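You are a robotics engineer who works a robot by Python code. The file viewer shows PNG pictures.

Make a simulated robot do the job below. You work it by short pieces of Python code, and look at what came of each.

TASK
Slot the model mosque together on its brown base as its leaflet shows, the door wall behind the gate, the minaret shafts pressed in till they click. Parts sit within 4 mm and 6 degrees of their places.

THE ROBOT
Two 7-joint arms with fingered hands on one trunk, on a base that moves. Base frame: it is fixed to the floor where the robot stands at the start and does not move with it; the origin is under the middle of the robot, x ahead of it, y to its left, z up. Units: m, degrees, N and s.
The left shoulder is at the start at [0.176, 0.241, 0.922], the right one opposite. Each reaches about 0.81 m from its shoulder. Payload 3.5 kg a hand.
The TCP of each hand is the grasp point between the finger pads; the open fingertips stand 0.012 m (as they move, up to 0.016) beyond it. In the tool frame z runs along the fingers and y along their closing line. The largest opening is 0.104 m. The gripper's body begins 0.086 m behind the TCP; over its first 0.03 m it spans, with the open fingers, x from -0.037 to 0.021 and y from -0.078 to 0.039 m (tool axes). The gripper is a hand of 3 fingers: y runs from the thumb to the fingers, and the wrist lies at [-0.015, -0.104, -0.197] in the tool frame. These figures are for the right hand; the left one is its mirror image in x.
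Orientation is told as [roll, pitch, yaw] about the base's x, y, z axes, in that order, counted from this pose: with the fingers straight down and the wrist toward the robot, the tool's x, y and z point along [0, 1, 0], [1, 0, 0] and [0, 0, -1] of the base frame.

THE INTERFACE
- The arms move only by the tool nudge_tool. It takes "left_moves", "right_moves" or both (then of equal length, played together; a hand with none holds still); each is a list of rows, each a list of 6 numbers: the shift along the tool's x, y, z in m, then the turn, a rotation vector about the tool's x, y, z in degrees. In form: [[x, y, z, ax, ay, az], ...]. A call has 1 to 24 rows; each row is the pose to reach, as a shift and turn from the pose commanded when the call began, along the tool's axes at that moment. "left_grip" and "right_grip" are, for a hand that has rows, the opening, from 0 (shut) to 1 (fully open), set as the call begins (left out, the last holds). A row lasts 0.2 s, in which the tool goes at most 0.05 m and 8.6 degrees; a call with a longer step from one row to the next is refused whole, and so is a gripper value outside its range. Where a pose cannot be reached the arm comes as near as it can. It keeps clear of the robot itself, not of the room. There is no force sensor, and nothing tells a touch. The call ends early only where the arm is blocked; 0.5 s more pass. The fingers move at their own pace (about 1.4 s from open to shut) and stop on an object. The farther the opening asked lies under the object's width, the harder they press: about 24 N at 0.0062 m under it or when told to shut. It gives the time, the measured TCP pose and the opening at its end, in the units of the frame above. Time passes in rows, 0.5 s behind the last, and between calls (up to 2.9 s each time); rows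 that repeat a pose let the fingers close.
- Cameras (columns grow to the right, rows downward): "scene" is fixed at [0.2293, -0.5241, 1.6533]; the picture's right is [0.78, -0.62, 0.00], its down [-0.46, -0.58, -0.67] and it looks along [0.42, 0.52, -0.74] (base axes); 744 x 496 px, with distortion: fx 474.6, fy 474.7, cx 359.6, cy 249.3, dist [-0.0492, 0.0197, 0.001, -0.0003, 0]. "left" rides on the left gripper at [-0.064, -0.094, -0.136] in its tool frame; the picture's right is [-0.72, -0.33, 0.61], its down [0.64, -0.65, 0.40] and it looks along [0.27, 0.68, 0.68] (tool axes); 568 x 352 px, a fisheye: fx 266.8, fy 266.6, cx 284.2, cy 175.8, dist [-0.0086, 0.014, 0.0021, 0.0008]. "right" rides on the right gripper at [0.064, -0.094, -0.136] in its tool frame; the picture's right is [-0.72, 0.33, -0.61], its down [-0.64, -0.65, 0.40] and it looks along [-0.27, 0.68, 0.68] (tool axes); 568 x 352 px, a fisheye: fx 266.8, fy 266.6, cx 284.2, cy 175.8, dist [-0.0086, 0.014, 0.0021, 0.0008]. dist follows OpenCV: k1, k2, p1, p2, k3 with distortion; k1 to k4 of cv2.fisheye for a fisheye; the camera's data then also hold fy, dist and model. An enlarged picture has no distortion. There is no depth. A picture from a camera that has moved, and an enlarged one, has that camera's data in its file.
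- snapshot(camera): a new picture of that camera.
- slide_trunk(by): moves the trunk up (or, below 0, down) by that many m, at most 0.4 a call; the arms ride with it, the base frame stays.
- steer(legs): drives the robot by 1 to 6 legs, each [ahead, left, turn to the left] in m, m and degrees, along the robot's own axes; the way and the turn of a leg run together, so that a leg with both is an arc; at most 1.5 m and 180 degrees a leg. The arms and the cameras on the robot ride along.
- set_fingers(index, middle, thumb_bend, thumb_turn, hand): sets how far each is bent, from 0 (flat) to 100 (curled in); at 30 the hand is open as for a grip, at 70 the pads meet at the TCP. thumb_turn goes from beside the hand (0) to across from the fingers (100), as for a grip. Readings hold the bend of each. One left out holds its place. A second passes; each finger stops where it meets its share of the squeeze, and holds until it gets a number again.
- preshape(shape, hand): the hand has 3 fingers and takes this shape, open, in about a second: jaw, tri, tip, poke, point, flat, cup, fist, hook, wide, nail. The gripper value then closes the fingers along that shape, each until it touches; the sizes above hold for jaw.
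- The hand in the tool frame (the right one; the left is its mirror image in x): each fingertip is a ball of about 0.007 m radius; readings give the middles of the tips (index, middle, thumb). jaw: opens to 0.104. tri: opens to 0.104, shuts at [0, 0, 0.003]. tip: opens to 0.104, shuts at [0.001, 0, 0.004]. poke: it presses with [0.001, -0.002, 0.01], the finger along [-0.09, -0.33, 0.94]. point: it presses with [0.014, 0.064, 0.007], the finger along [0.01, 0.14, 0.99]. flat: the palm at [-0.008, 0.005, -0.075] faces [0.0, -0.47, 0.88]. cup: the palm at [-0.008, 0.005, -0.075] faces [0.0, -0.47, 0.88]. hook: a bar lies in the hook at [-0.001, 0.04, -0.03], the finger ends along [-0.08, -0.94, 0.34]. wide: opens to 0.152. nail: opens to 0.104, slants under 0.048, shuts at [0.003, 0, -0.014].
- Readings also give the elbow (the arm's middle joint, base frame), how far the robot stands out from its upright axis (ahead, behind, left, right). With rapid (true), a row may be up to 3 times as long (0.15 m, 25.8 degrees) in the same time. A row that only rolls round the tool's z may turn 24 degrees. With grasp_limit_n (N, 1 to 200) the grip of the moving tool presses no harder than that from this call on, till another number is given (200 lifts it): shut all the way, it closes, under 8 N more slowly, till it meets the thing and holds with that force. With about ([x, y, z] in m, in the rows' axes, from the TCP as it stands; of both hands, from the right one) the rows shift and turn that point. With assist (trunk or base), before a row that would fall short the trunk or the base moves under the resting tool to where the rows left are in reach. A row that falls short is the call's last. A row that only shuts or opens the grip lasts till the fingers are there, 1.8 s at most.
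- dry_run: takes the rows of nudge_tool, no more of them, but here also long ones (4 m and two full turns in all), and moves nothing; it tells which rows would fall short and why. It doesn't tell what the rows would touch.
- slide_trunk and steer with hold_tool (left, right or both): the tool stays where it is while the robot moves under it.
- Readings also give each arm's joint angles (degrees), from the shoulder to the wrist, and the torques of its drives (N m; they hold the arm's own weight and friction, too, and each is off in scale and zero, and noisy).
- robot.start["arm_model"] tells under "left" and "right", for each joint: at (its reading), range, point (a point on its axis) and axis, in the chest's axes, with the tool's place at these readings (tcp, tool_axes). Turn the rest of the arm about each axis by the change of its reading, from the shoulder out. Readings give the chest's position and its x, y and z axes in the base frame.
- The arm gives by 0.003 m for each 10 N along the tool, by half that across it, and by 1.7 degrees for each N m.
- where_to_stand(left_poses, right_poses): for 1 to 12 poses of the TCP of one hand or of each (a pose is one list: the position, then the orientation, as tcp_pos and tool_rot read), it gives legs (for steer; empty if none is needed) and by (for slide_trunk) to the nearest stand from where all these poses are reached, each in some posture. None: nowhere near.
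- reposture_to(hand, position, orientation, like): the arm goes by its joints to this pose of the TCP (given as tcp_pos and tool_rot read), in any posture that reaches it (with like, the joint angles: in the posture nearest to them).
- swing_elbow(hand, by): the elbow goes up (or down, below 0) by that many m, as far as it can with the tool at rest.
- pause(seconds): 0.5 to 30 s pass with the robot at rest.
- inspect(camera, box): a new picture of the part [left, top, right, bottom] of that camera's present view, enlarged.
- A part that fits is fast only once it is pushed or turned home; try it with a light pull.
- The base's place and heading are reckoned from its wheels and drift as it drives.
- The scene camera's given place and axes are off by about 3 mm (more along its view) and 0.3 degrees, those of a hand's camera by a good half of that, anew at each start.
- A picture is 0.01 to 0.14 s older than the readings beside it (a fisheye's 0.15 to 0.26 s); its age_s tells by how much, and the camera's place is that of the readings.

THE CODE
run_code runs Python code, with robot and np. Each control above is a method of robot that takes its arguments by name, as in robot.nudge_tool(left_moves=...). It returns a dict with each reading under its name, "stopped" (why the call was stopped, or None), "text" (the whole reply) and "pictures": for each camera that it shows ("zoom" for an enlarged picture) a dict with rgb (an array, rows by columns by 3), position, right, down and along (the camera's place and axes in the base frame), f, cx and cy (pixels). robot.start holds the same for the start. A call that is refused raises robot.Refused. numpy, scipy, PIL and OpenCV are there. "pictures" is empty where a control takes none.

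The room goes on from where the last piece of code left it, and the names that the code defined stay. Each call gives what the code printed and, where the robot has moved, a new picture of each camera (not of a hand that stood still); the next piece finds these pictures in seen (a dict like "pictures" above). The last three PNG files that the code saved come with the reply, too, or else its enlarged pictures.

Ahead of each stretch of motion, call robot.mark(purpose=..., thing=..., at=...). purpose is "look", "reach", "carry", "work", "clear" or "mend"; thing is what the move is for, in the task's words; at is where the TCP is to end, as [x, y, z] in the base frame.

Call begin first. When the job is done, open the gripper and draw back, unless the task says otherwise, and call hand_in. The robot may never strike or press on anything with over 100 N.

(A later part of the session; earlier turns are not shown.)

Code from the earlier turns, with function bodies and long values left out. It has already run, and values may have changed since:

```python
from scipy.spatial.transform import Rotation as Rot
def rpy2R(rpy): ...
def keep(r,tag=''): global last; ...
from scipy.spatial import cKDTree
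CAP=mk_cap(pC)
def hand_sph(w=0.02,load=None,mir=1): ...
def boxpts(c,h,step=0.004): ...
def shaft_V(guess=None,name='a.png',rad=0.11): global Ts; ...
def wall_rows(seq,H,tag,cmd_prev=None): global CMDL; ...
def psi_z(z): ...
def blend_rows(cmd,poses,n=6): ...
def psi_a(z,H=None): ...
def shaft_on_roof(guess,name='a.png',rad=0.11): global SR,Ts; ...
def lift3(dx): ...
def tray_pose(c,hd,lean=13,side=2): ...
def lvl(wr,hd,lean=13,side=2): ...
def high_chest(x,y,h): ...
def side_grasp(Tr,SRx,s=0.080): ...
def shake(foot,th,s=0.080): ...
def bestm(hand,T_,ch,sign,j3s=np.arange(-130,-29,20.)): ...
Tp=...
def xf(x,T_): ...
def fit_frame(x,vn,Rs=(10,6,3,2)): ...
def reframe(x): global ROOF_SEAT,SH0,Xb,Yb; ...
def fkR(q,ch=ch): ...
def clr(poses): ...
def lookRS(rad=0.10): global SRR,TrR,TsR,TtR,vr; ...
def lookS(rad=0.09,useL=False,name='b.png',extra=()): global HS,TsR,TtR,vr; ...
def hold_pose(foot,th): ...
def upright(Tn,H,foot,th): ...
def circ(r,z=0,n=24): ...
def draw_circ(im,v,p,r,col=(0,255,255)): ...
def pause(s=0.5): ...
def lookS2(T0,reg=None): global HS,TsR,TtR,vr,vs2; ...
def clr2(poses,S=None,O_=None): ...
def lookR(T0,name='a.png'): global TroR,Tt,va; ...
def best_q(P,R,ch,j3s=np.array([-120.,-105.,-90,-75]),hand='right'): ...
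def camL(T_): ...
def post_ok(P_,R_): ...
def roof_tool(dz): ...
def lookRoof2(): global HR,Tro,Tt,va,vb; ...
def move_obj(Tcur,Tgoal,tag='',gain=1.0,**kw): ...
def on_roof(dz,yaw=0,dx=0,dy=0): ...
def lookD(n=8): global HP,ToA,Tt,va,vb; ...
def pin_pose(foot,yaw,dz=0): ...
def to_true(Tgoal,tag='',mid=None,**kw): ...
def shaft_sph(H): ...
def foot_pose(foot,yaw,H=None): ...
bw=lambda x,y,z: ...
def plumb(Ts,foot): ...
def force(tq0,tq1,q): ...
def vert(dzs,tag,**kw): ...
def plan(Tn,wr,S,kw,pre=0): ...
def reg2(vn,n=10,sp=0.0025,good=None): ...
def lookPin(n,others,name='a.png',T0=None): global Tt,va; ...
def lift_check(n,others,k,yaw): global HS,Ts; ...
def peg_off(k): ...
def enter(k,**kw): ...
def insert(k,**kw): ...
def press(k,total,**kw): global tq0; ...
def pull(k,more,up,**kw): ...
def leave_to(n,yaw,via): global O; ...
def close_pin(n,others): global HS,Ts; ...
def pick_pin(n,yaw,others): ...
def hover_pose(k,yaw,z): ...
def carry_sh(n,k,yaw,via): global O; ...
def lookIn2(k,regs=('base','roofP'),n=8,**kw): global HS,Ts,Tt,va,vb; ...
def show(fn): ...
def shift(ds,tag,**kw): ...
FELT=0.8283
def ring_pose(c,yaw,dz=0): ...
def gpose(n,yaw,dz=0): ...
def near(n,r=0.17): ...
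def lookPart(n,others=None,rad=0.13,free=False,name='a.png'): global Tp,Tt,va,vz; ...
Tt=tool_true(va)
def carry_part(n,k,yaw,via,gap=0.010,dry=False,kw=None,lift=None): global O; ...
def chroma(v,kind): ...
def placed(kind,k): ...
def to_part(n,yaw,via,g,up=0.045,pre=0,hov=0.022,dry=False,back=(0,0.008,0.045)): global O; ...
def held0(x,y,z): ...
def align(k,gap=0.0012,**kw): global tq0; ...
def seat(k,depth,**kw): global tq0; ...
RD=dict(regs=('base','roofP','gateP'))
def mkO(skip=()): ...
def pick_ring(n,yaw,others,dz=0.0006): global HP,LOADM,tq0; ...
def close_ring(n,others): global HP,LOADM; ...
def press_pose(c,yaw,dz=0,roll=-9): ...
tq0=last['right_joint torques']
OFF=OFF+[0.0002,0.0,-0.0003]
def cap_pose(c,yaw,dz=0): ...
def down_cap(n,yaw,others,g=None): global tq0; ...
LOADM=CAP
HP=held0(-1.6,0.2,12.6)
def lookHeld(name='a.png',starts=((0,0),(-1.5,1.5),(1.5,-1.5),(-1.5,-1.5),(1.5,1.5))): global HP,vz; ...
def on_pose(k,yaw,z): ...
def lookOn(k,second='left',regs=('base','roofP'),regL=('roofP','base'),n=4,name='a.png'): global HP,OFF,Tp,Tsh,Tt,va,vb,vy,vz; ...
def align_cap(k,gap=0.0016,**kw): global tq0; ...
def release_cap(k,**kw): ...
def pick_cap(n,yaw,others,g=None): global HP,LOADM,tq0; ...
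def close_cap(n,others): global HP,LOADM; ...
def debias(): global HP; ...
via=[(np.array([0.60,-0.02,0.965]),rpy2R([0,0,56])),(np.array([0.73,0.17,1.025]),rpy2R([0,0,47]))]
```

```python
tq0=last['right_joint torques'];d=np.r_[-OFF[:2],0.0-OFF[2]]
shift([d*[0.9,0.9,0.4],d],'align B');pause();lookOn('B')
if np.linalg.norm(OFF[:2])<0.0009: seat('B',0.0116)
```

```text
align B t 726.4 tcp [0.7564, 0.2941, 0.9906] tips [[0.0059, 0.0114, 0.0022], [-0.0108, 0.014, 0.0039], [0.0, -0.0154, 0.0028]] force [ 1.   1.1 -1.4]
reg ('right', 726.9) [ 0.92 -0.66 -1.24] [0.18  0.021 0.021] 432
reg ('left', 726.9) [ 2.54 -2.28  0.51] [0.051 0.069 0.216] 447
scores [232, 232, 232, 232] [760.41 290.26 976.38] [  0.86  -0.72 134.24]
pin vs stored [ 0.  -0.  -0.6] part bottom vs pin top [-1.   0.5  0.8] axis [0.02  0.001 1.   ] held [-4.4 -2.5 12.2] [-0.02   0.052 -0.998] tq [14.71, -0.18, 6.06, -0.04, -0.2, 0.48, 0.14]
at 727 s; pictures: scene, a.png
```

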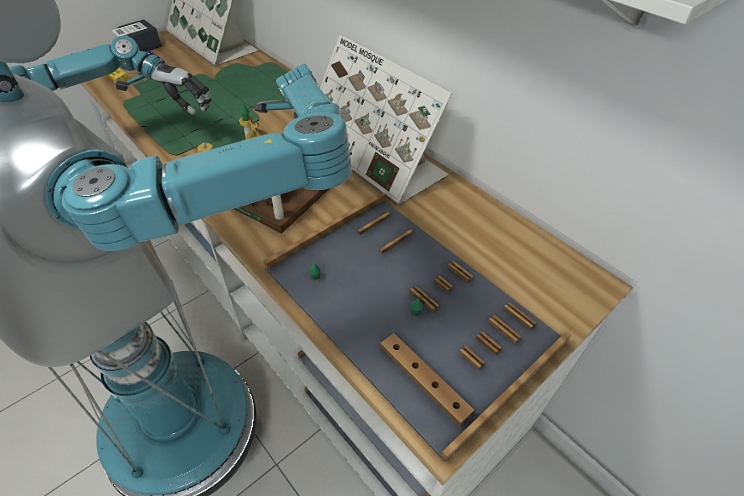

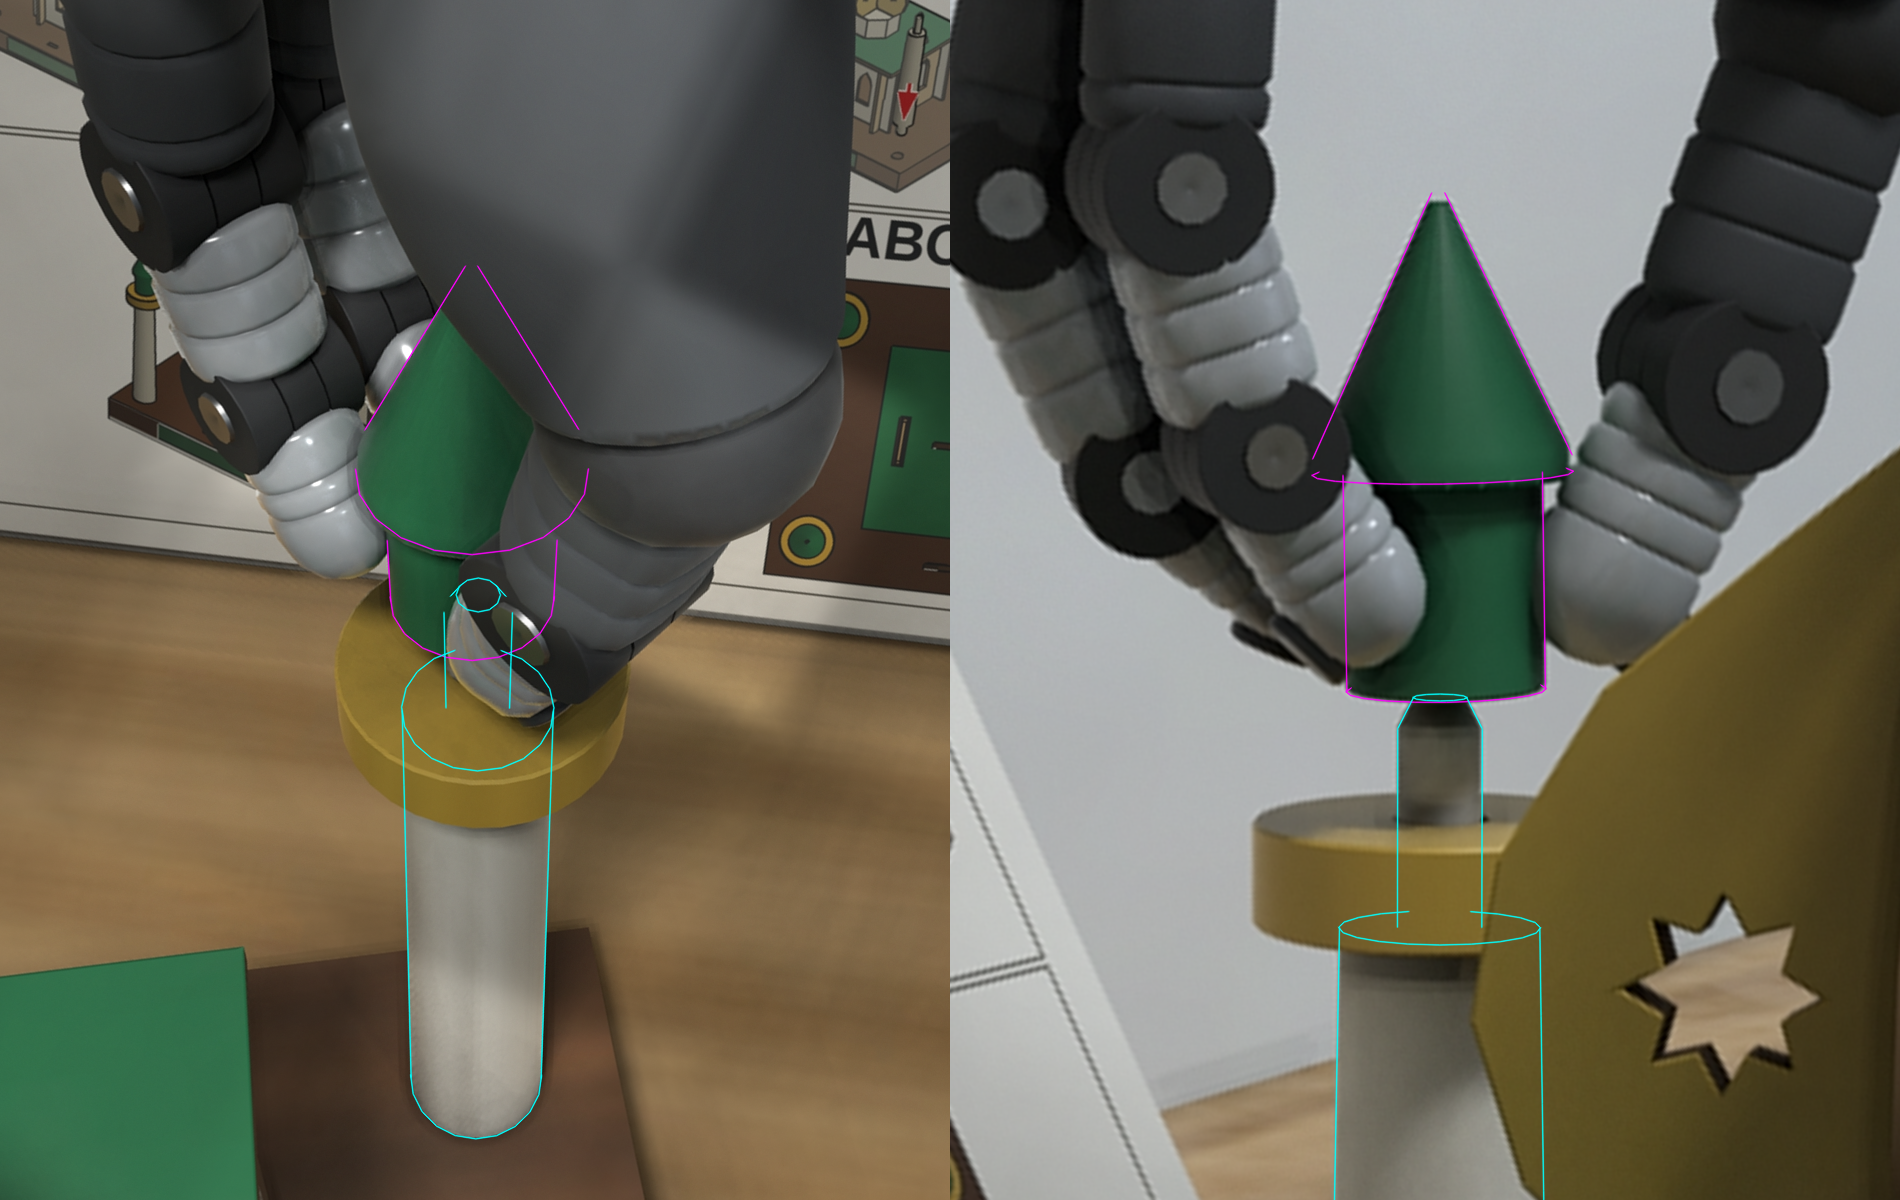

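```python
tq0=last['right_joint torques'];l=-OFF[:2]*0.55
shift([np.r_[l,-0.0015],np.r_[l,-0.0038],np.r_[l,-0.0058]],'enter cap B');pause();lookOn('B')
```

```text
enter cap B t 727.8 tcp [0.757, 0.2929, 0.9852] tips [[0.0059, 0.0114, 0.0022], [-0.0108, 0.014, 0.0039], [0.0, -0.0154, 0.0028]] force [-0.3  0.2 -0.8]
reg ('right', 728.3) [ 1.43 -0.5  -1.32] [0.152 0.045 0.126] 432
reg ('left', 728.3) [ 2.47 -2.05  0.7 ] [0.069 0.059 0.213] 447
scores [225, 225, 225, 224] [760.6  289.42 970.65] [  0.31   0.11 134.21]
pin vs stored [-0.1 -0.   0. ] part bottom vs pin top [-0.7 -0.3 -5.5] axis [0.002 0.005 1.   ] held [-4.7 -2.2 12.2] [-0.004  0.043 -0.999] tq [14.36, -0.49, 5.94, 0.25, -0.11, 0.42, 0.14]
at 728 s; pictures: scene, right, a.png
```

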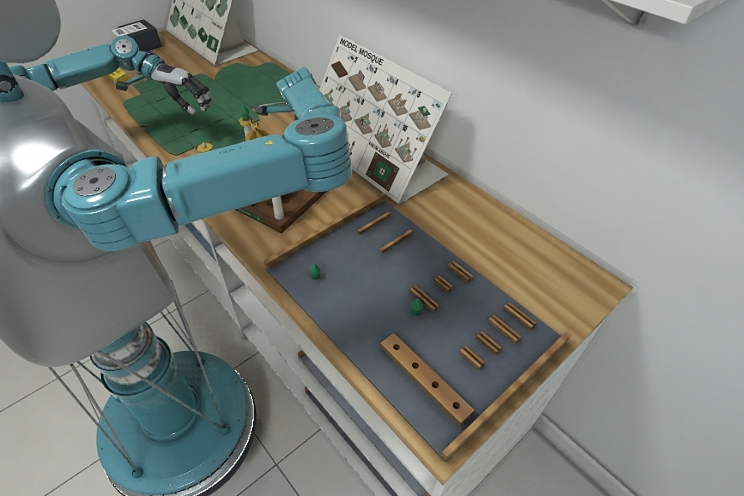

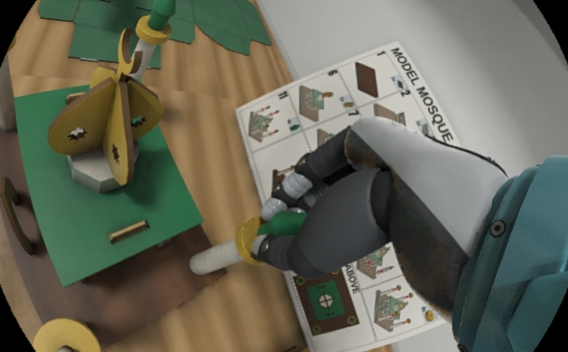

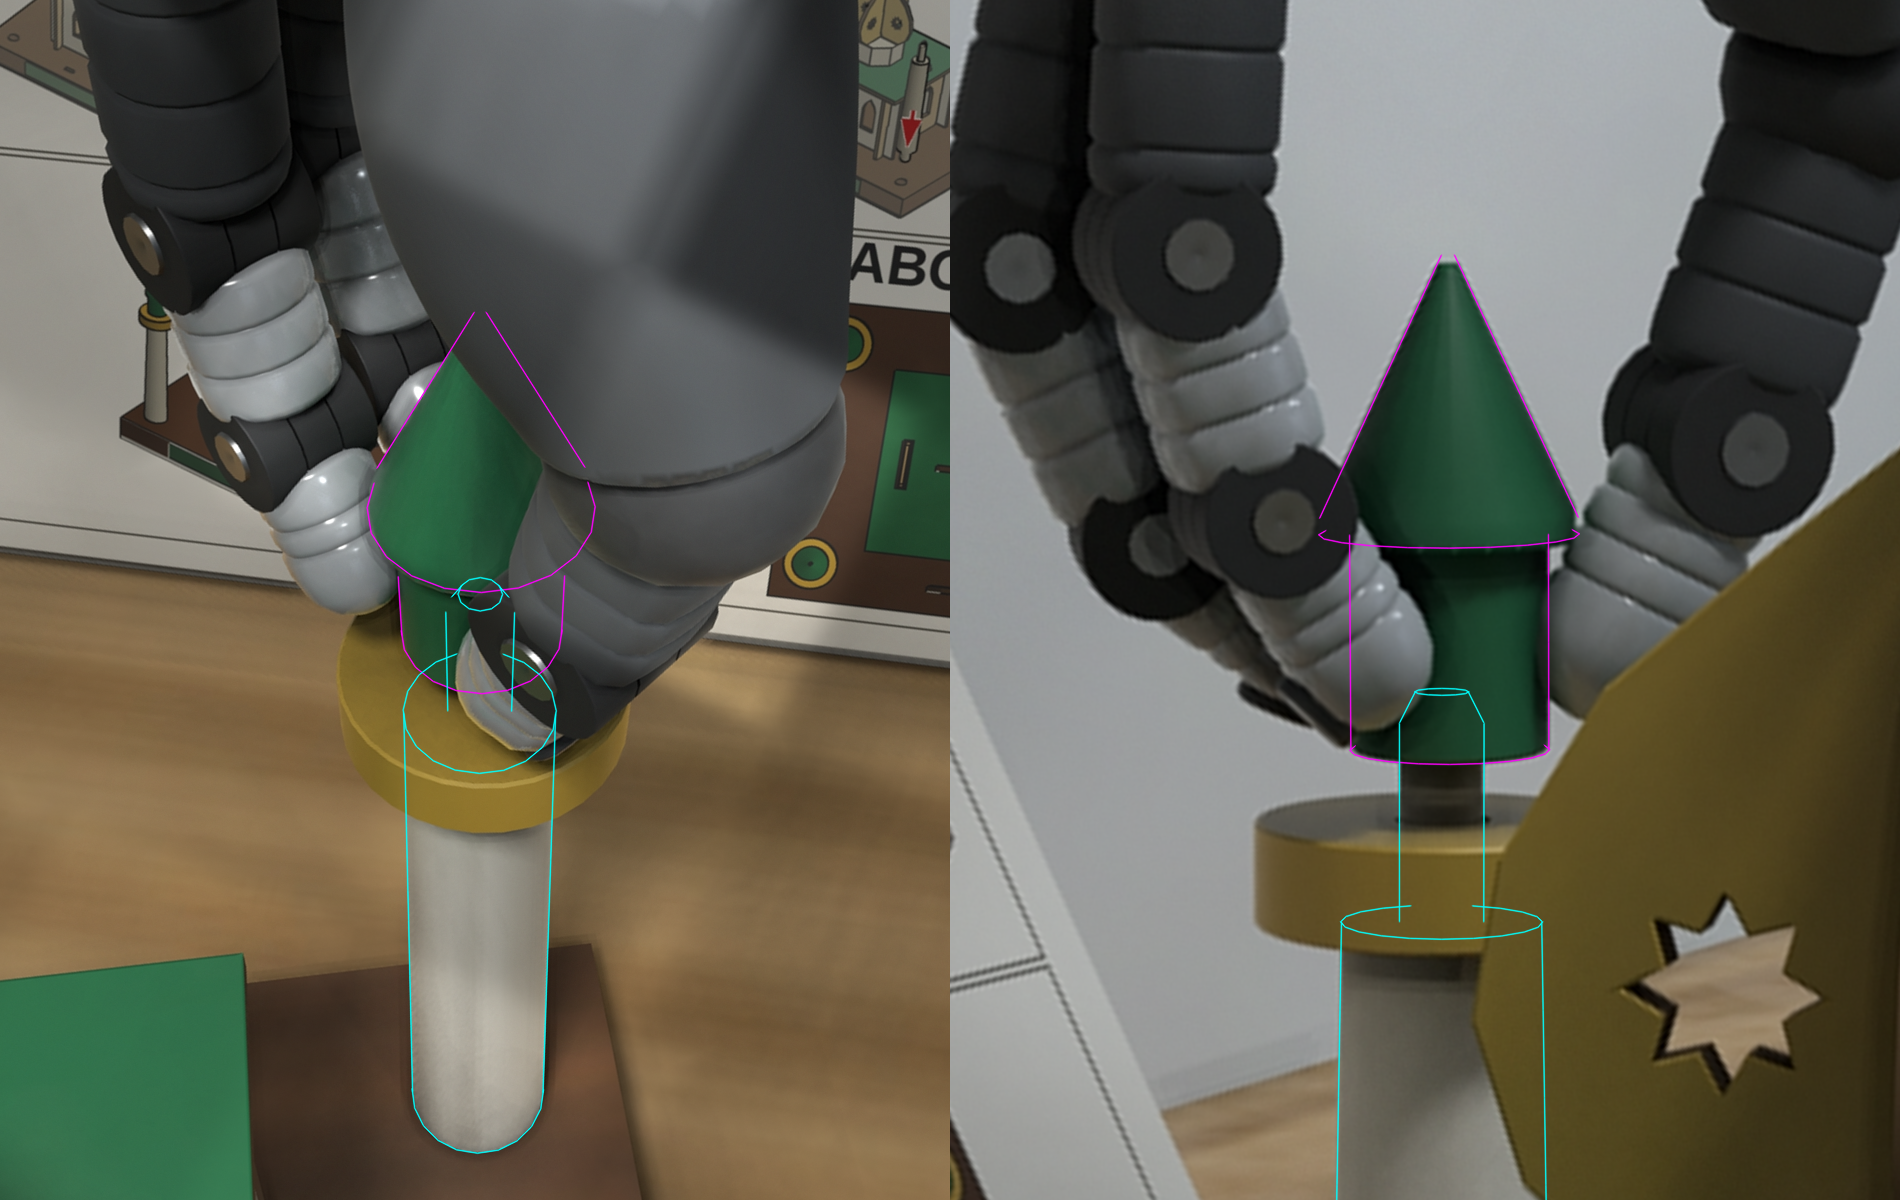

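```python
shift([[0.0002,0.0001,-0.0025],[0.0003,0.0001,-0.0048],[0.0003,0.0001,-0.006]],'seat cap B')
release_cap('B')
_mkO5=mkO
def mkO(skip=()):
    O_=_mkO5(skip);O_['ghold']=cKDTree(boxpts(np.array([0.7185,-0.153,FELT+0.0065]),np.array([.008,.035,.0065]),0.002));return O_
O=mkO()
for yaw in (70,76,82,88):
    print(yaw,clr2([gpose('cp1',yaw)],hand_sph(0.036)))
    via=[(np.array([0.745,0.15,1.045]),rpy2R([0,0,54])),(np.array([0.70,-0.08,0.96]),rpy2R([0,0,yaw-4]))]
    to_part('cp1',yaw,via,0.38,up=0.082,hov=0.038,dry=True,back=(0.0,0.005,0.04))
```

```text
seat cap B t 729.0 tcp [0.7563, 0.2944, 0.9783] tips [[0.0059, 0.0114, 0.0022], [-0.0108, 0.014, 0.0039], [0.0, -0.0154, 0.0028]] force [ 0.8  0.9 -1.7]
t 730.5 w 0.0385 [55.0, 54.0, 55.0, 100.0] [[0.0068, 0.0259, 0.0034], [-0.0111, 0.0267, 0.0036], [0.0001, -0.0272, 0.0035]] [0.7562, 0.2944, 0.9783] [-0.5, -2.0, 44.1]
reg ('right', 730.5) [ 1.31 -0.66 -1.51] [0.094 0.03  0.129] 439
reg ('left', 730.5) [ 2.56 -2.29  0.46] [0.047 0.068 0.219] 434
scores [337, 337, 336, 335] [760.63 289.7  963.79] [ -0.06  -0.63 134.24]
pin vs stored [-0.  0.  0.] part bottom vs pin top [ -0.8  -0.1 -12.4] axis [ 0.007 -0.009  1.   ] held [-4.6 -2.1 13. ] [-0.018  0.036 -0.999] tq [14.74, 0.19, 6.0, 0.05, -0.16, 0.47, 0.15]
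70 {'cp1': (7, 0), 'holder': (55, 0), 'ghold': (-1, 0)}
rows 18 {'cp1': (18, 89), 'shB': (16, 0), 'rgB': (8, 0), 'cpB': (8, 4), 'ghold': (28, 89)} q end [80, 77, -97, 61, 139, -65, -94] margin 25 j6max -46 err 0.2 acc 23
not run {'rgB': (8, 0), 'cpB': (8, 4)}
76 {'cp1': (7, 0), 'holder': (58, 0), 'ghold': (2, 0)}
rows 18 {'cp1': (18, 89), 'shB': (16, 0), 'rgB': (8, 0), 'cpB': (8, 4), 'ghold': (28, 89)} q end [79, 74, -96, 57, 138, -70, -100] margin 26 j6max -46 err 0.2 acc 23
not run {'rgB': (8, 0), 'cpB': (8, 4)}
82 {'cp1': (7, 0), 'holder': (62, 0), 'ghold': (4, 0)}
rows 18 {'cp1': (18, 89), 'shB': (16, 0), 'rgB': (8, 0), 'cpB': (8, 4), 'ghold': (29, 89)} q end [79, 71, -94, 52, 137, -76, -105] margin 27 j6max -46 err 0.2 acc 23
not run {'rgB': (8, 0), 'cpB': (8, 4)}
88 {'cp1': (7, 0), 'holder': (66, 0), 'ghold': (7, 0)}
rows 18 {'cp1': (18, 89), 'shB': (16, 0), 'rgB': (8, 0), 'cpB': (8, 4), 'ghold': (30, 89)} q end [79, 68, -93, 47, 136, -81, -110] margin 28 j6max -46 err 0.2 acc 23
not run {'rgB': (8, 0), 'cpB': (8, 4)}
at 730 s; pictures: scene, right, a.png
```

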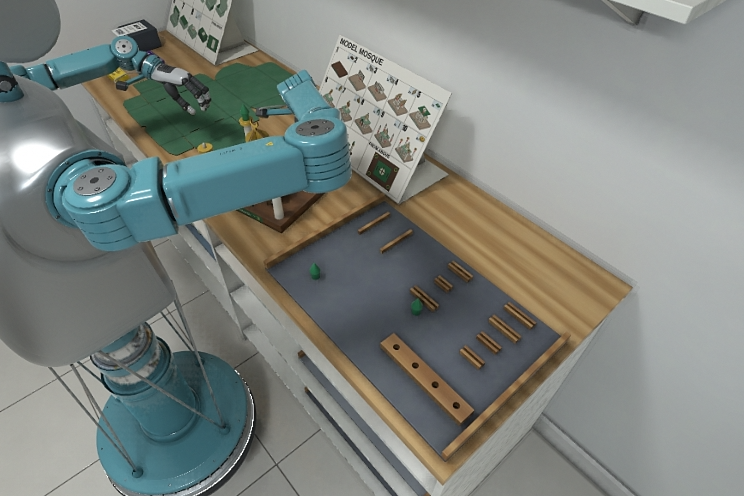

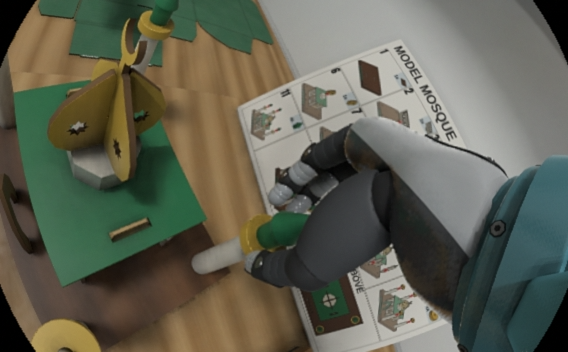

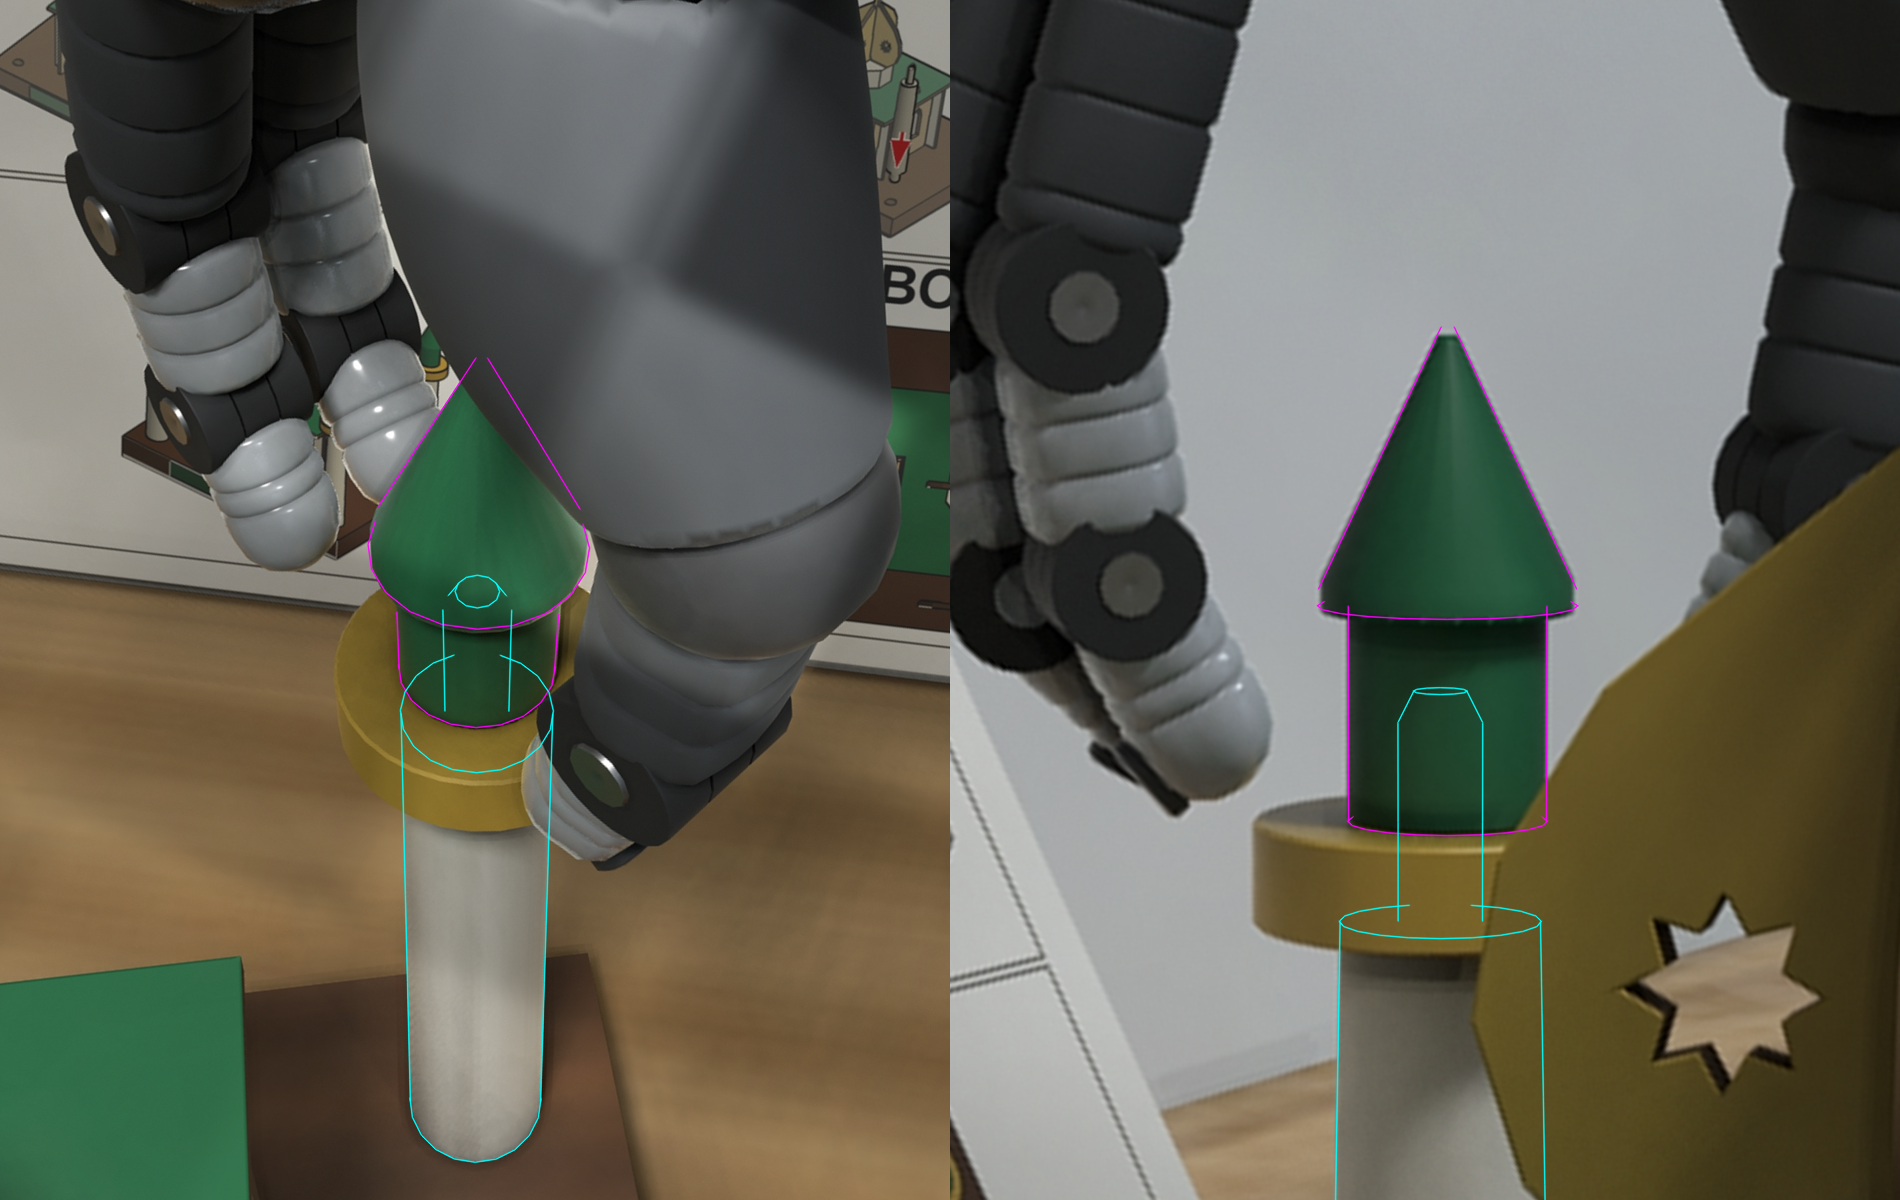

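```python
yaw=86;via=[(np.array([0.745,0.15,1.045]),rpy2R([0,0,56])),(np.array([0.70,-0.08,0.96]),rpy2R([0,0,yaw-4]))]
if to_part('cp1',yaw,via,0.38,up=0.082,hov=0.038,back=(0.0,0.005,0.04)): lookPart('cp1',others=['cp1'],rad=0.16)
```

```text
rows 18 {'cp1': (18, 89), 'shB': (16, 0), 'rgB': (8, 0), 'cpB': (8, 4), 'ghold': (30, 89)} q end [78, 69, -93, 49, 136, -79, -108] margin 28 j6max -46 err 0.2 acc 23
right t 734.5 rows 18 at [ 684.  -161.8  878.8] [ 0.08  0.11 85.81] err [ 1.   1.2 -1.2] [-0.1   0.08 -0.19] w 0.0389 q [78.9, 69.6, -93.9, 49.2, 136.5, -79.0, -108.3] tq [9.94, 4.59, 3.83, -0.24, 0.45, -0.13, 0.17]
reg ('right', 735.0) [-0.88  0.46 -0.46] [0.009 0.014 0.004] 29
scores [100, 100, 100, 100, 100, 100] [ 684.26 -164.11  829.23] [ 0.   -0.   -1.35]
in tool [-1.5 -2.4 49.3] off [-0.2 -0.4  0.9] axis [-0. -0.  1.] tool [ 683.  -161.5  878.6] [ 0.08  0.13 85.78]
at 735 s; pictures: scene, right, a.png
```

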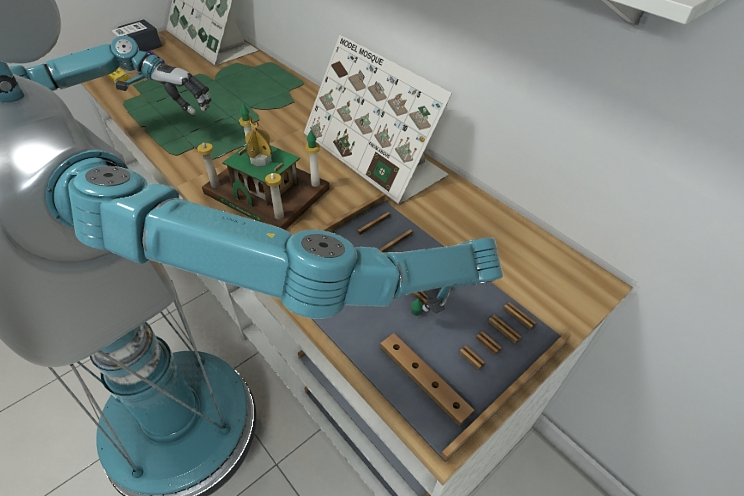

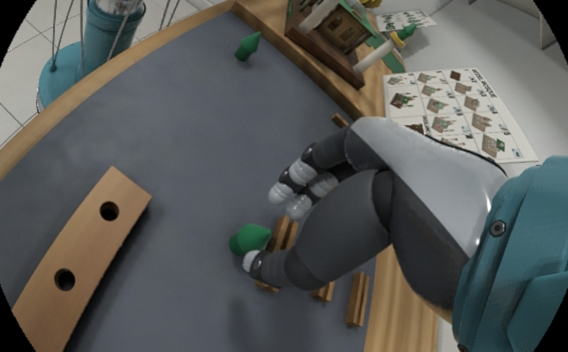

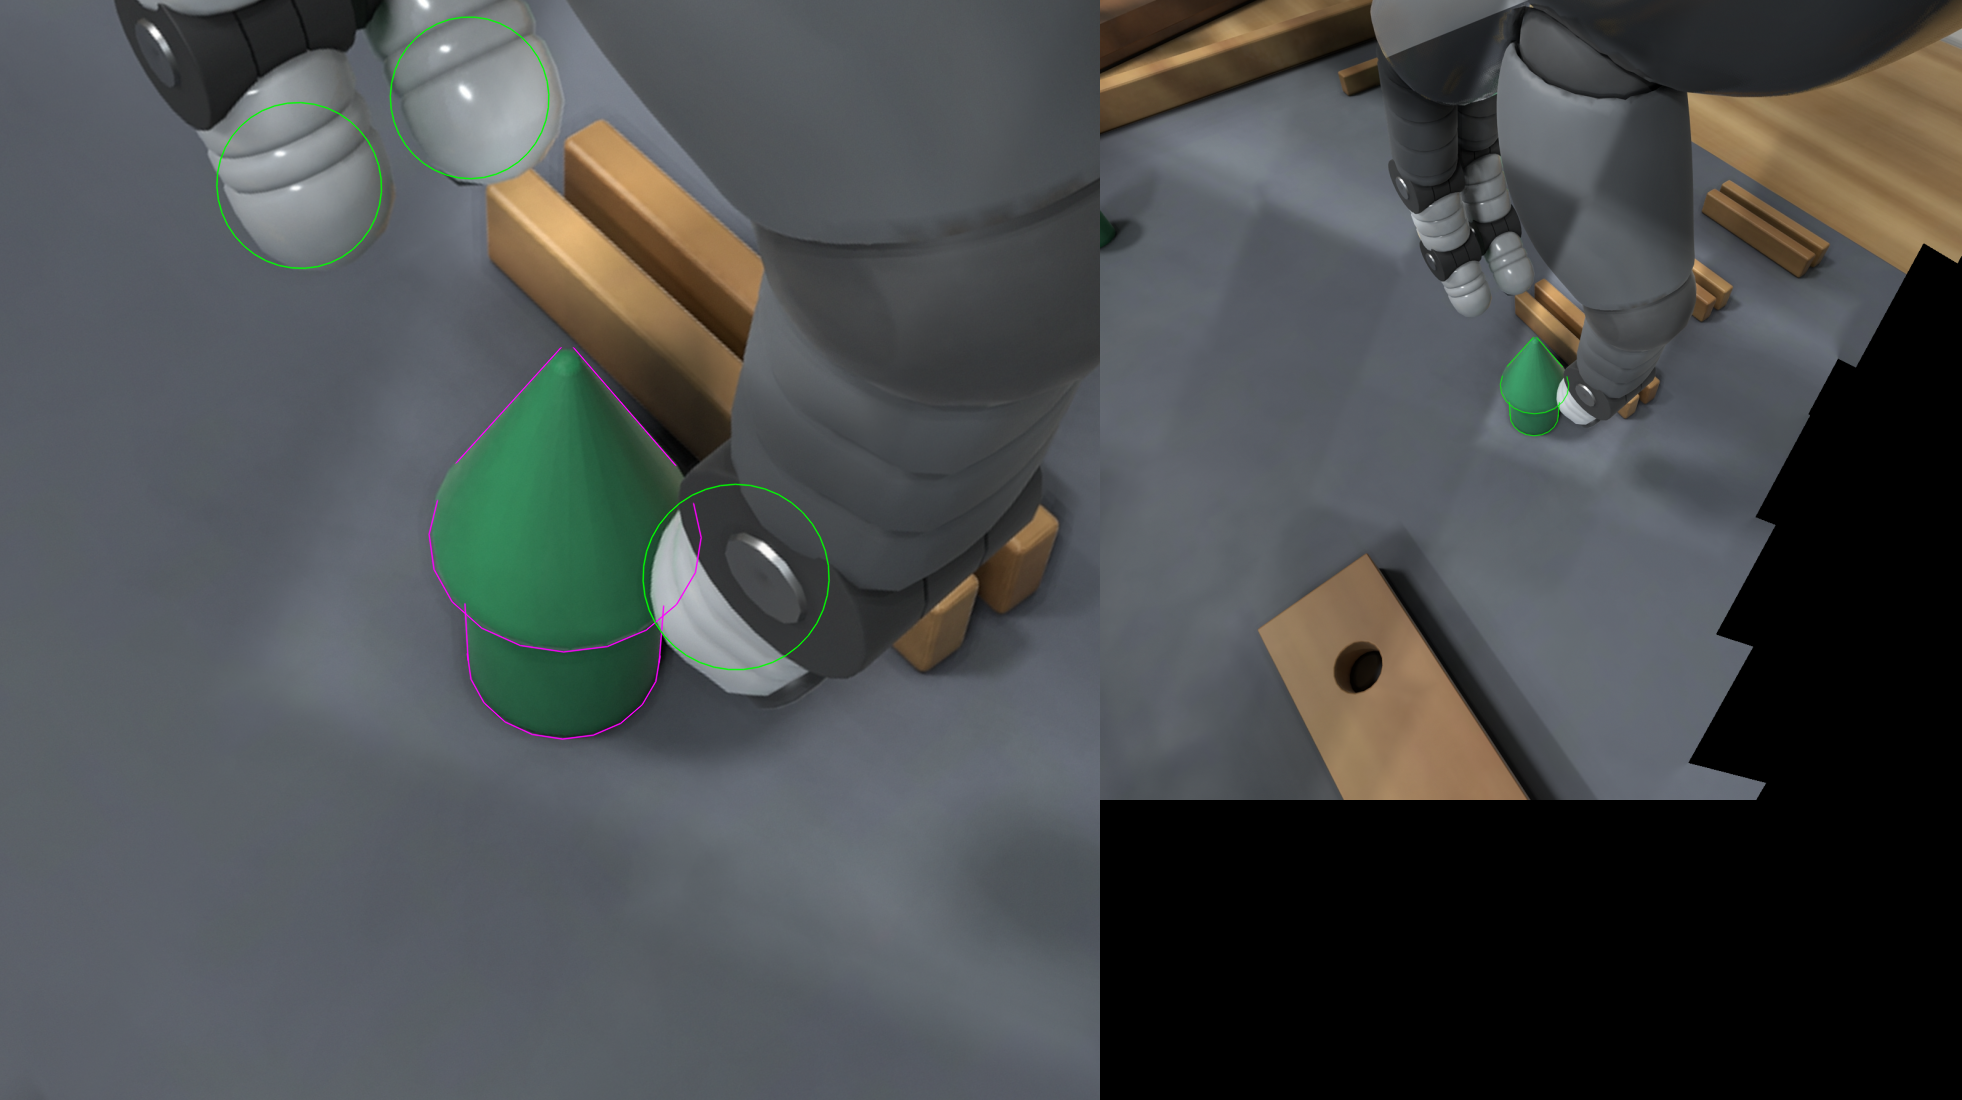

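```python
CXY=np.array([-0.0006,-0.0008,0.0])
def close_cap(n,others):
    global HP,LOADM
    lookPart(n,others=others,rad=0.16);d=Tt[1].T@(Tp[0]-Tt[0])-np.array([-0.0006,-0.0008,0.0123]);print('trim',np.round(d*1000,1))
    if np.abs(d).max()>0.004: print('too far off');return False
    d=d*0.7
    r=keep(robot.nudge_tool(right_moves=[[float(x) for x in d]+[0,0,0]]*5,right_grip=0.097,grasp_limit_n=2.5),'grip cap')
    pause();print(r['clock'],last['right_fingertips'],last['right_width'])
    LOADM=CAP;HP=held0(-2.0,-2.0,12.3);lookHeld();return True
pick_cap('cp1',86,['cp1'],g=0.34)
```

```text
right t 736.3 rows 5 at [ 683.1 -164.1  843.1] [ 0.15 -0.04 85.9 ] err [-1.6 -0.3  1. ] [ 0.06  0.16 -0.1 ] w 0.0357 q [72.9, 65.3, -92.7, 41.9, 139.1, -78.1, -113.7] tq [9.35, 5.25, 3.55, -0.32, 0.53, -0.16, 0.15]
reg ('right', 736.8) [-0.41  0.69 -1.81] [-0.006  0.01   0.003] 38
scores [101, 101, 101, 101, 101, 101] [ 684.55 -163.64  828.36] [ 0.    0.   -1.35]
in tool [-2.  -0.2 13. ] off [0.  0.  0.1] axis [-0. -0.  1.] tool [ 682.6 -163.3  841.3] [ 0.16  0.   85.92]
trim [-1.4  0.6  0.7]
738.0 [[0.0064, 0.0116, 0.0037], [-0.0114, 0.0128, 0.0043], [0.0006, -0.0143, 0.0028]] 0.0132
scores [133, 130, 126, 121, 87] held [-1.5 -3.  11.5] axis [-0.04   0.021 -0.999] [[0.0064, 0.0116, 0.0037], [-0.0114, 0.0128, 0.0043], [0.0006, -0.0143, 0.0028]]
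at 738 s; pictures: scene, right, a.png
```

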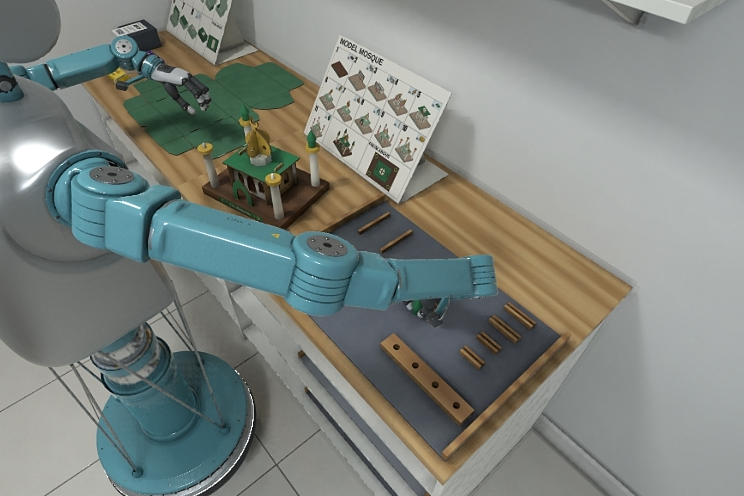

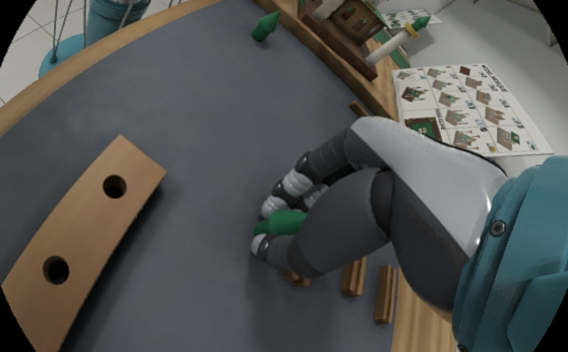

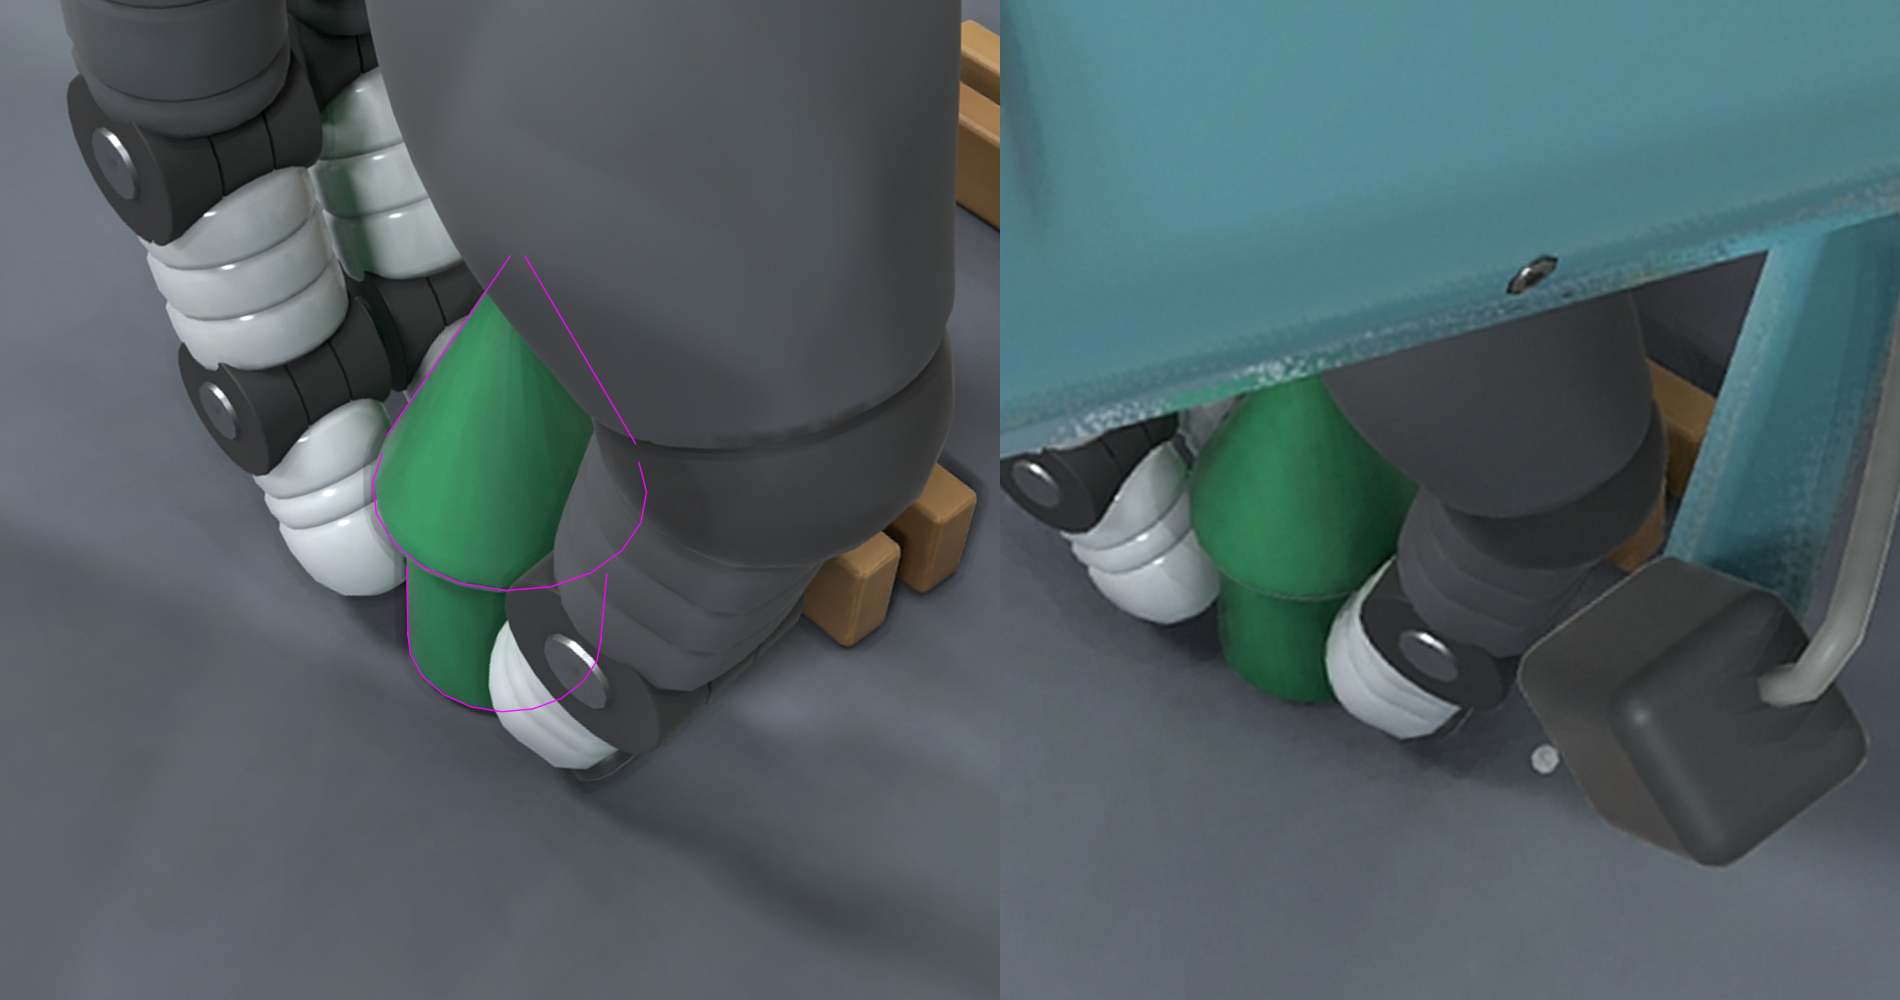

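```python
import inspect as _i
debias(); via=[(np.array([0.66,-0.04,0.965]),rpy2R([0,0,80])),(np.array([0.625,0.15,1.025]),rpy2R([0,0,73]))]
if carry_part('cp1','C',72,via,lift=0.05): lookOn('C',**RD)
```

```text
[-2.3 -1.9 13.4] [-0.055  0.032 -0.998]
rows 18 {'shC': (7, 89), 'rgC': (20, 89), 'ghold': (6, 0)} q end [97, 53, -93, 122, 80, -50, 10] margin 21 j6max -50 err 0.2 acc 18
right t 742.4 rows 18 at [616.2 251.6 999.4] [-2.33 -1.57 72.17] err [-0.7  0.7 -0.1] [0.14 0.18 0.14] w 0.0131 q [98.2, 53.2, -94.0, 123.0, 80.2, -49.2, 9.8] tq [10.85, 0.77, 5.53, 0.57, -0.11, 0.62, 0.13]
reg ('right', 742.9) [ 2.73  0.8  -2.14] [-0.01   0.044  0.033] 609
reg ('left', 742.9) [ 3.   -1.73  0.41] [0.    0.112 0.116] 411
scores [232, 231, 230, 162] [620.5  249.86 984.56] [  0.33  -1.23 162.19]
pin vs stored [-0.  -0.6 -0. ] part bottom vs pin top [1.3 1.9 8.5] axis [ 0.022 -0.001  1.   ] held [-1.9 -2.2 12.8] [-0.062  0.033 -0.998] tq [11.49, 0.65, 5.63, 0.5, -0.04, 0.53, 0.15]
at 743 s; pictures: scene, right, a.png
```

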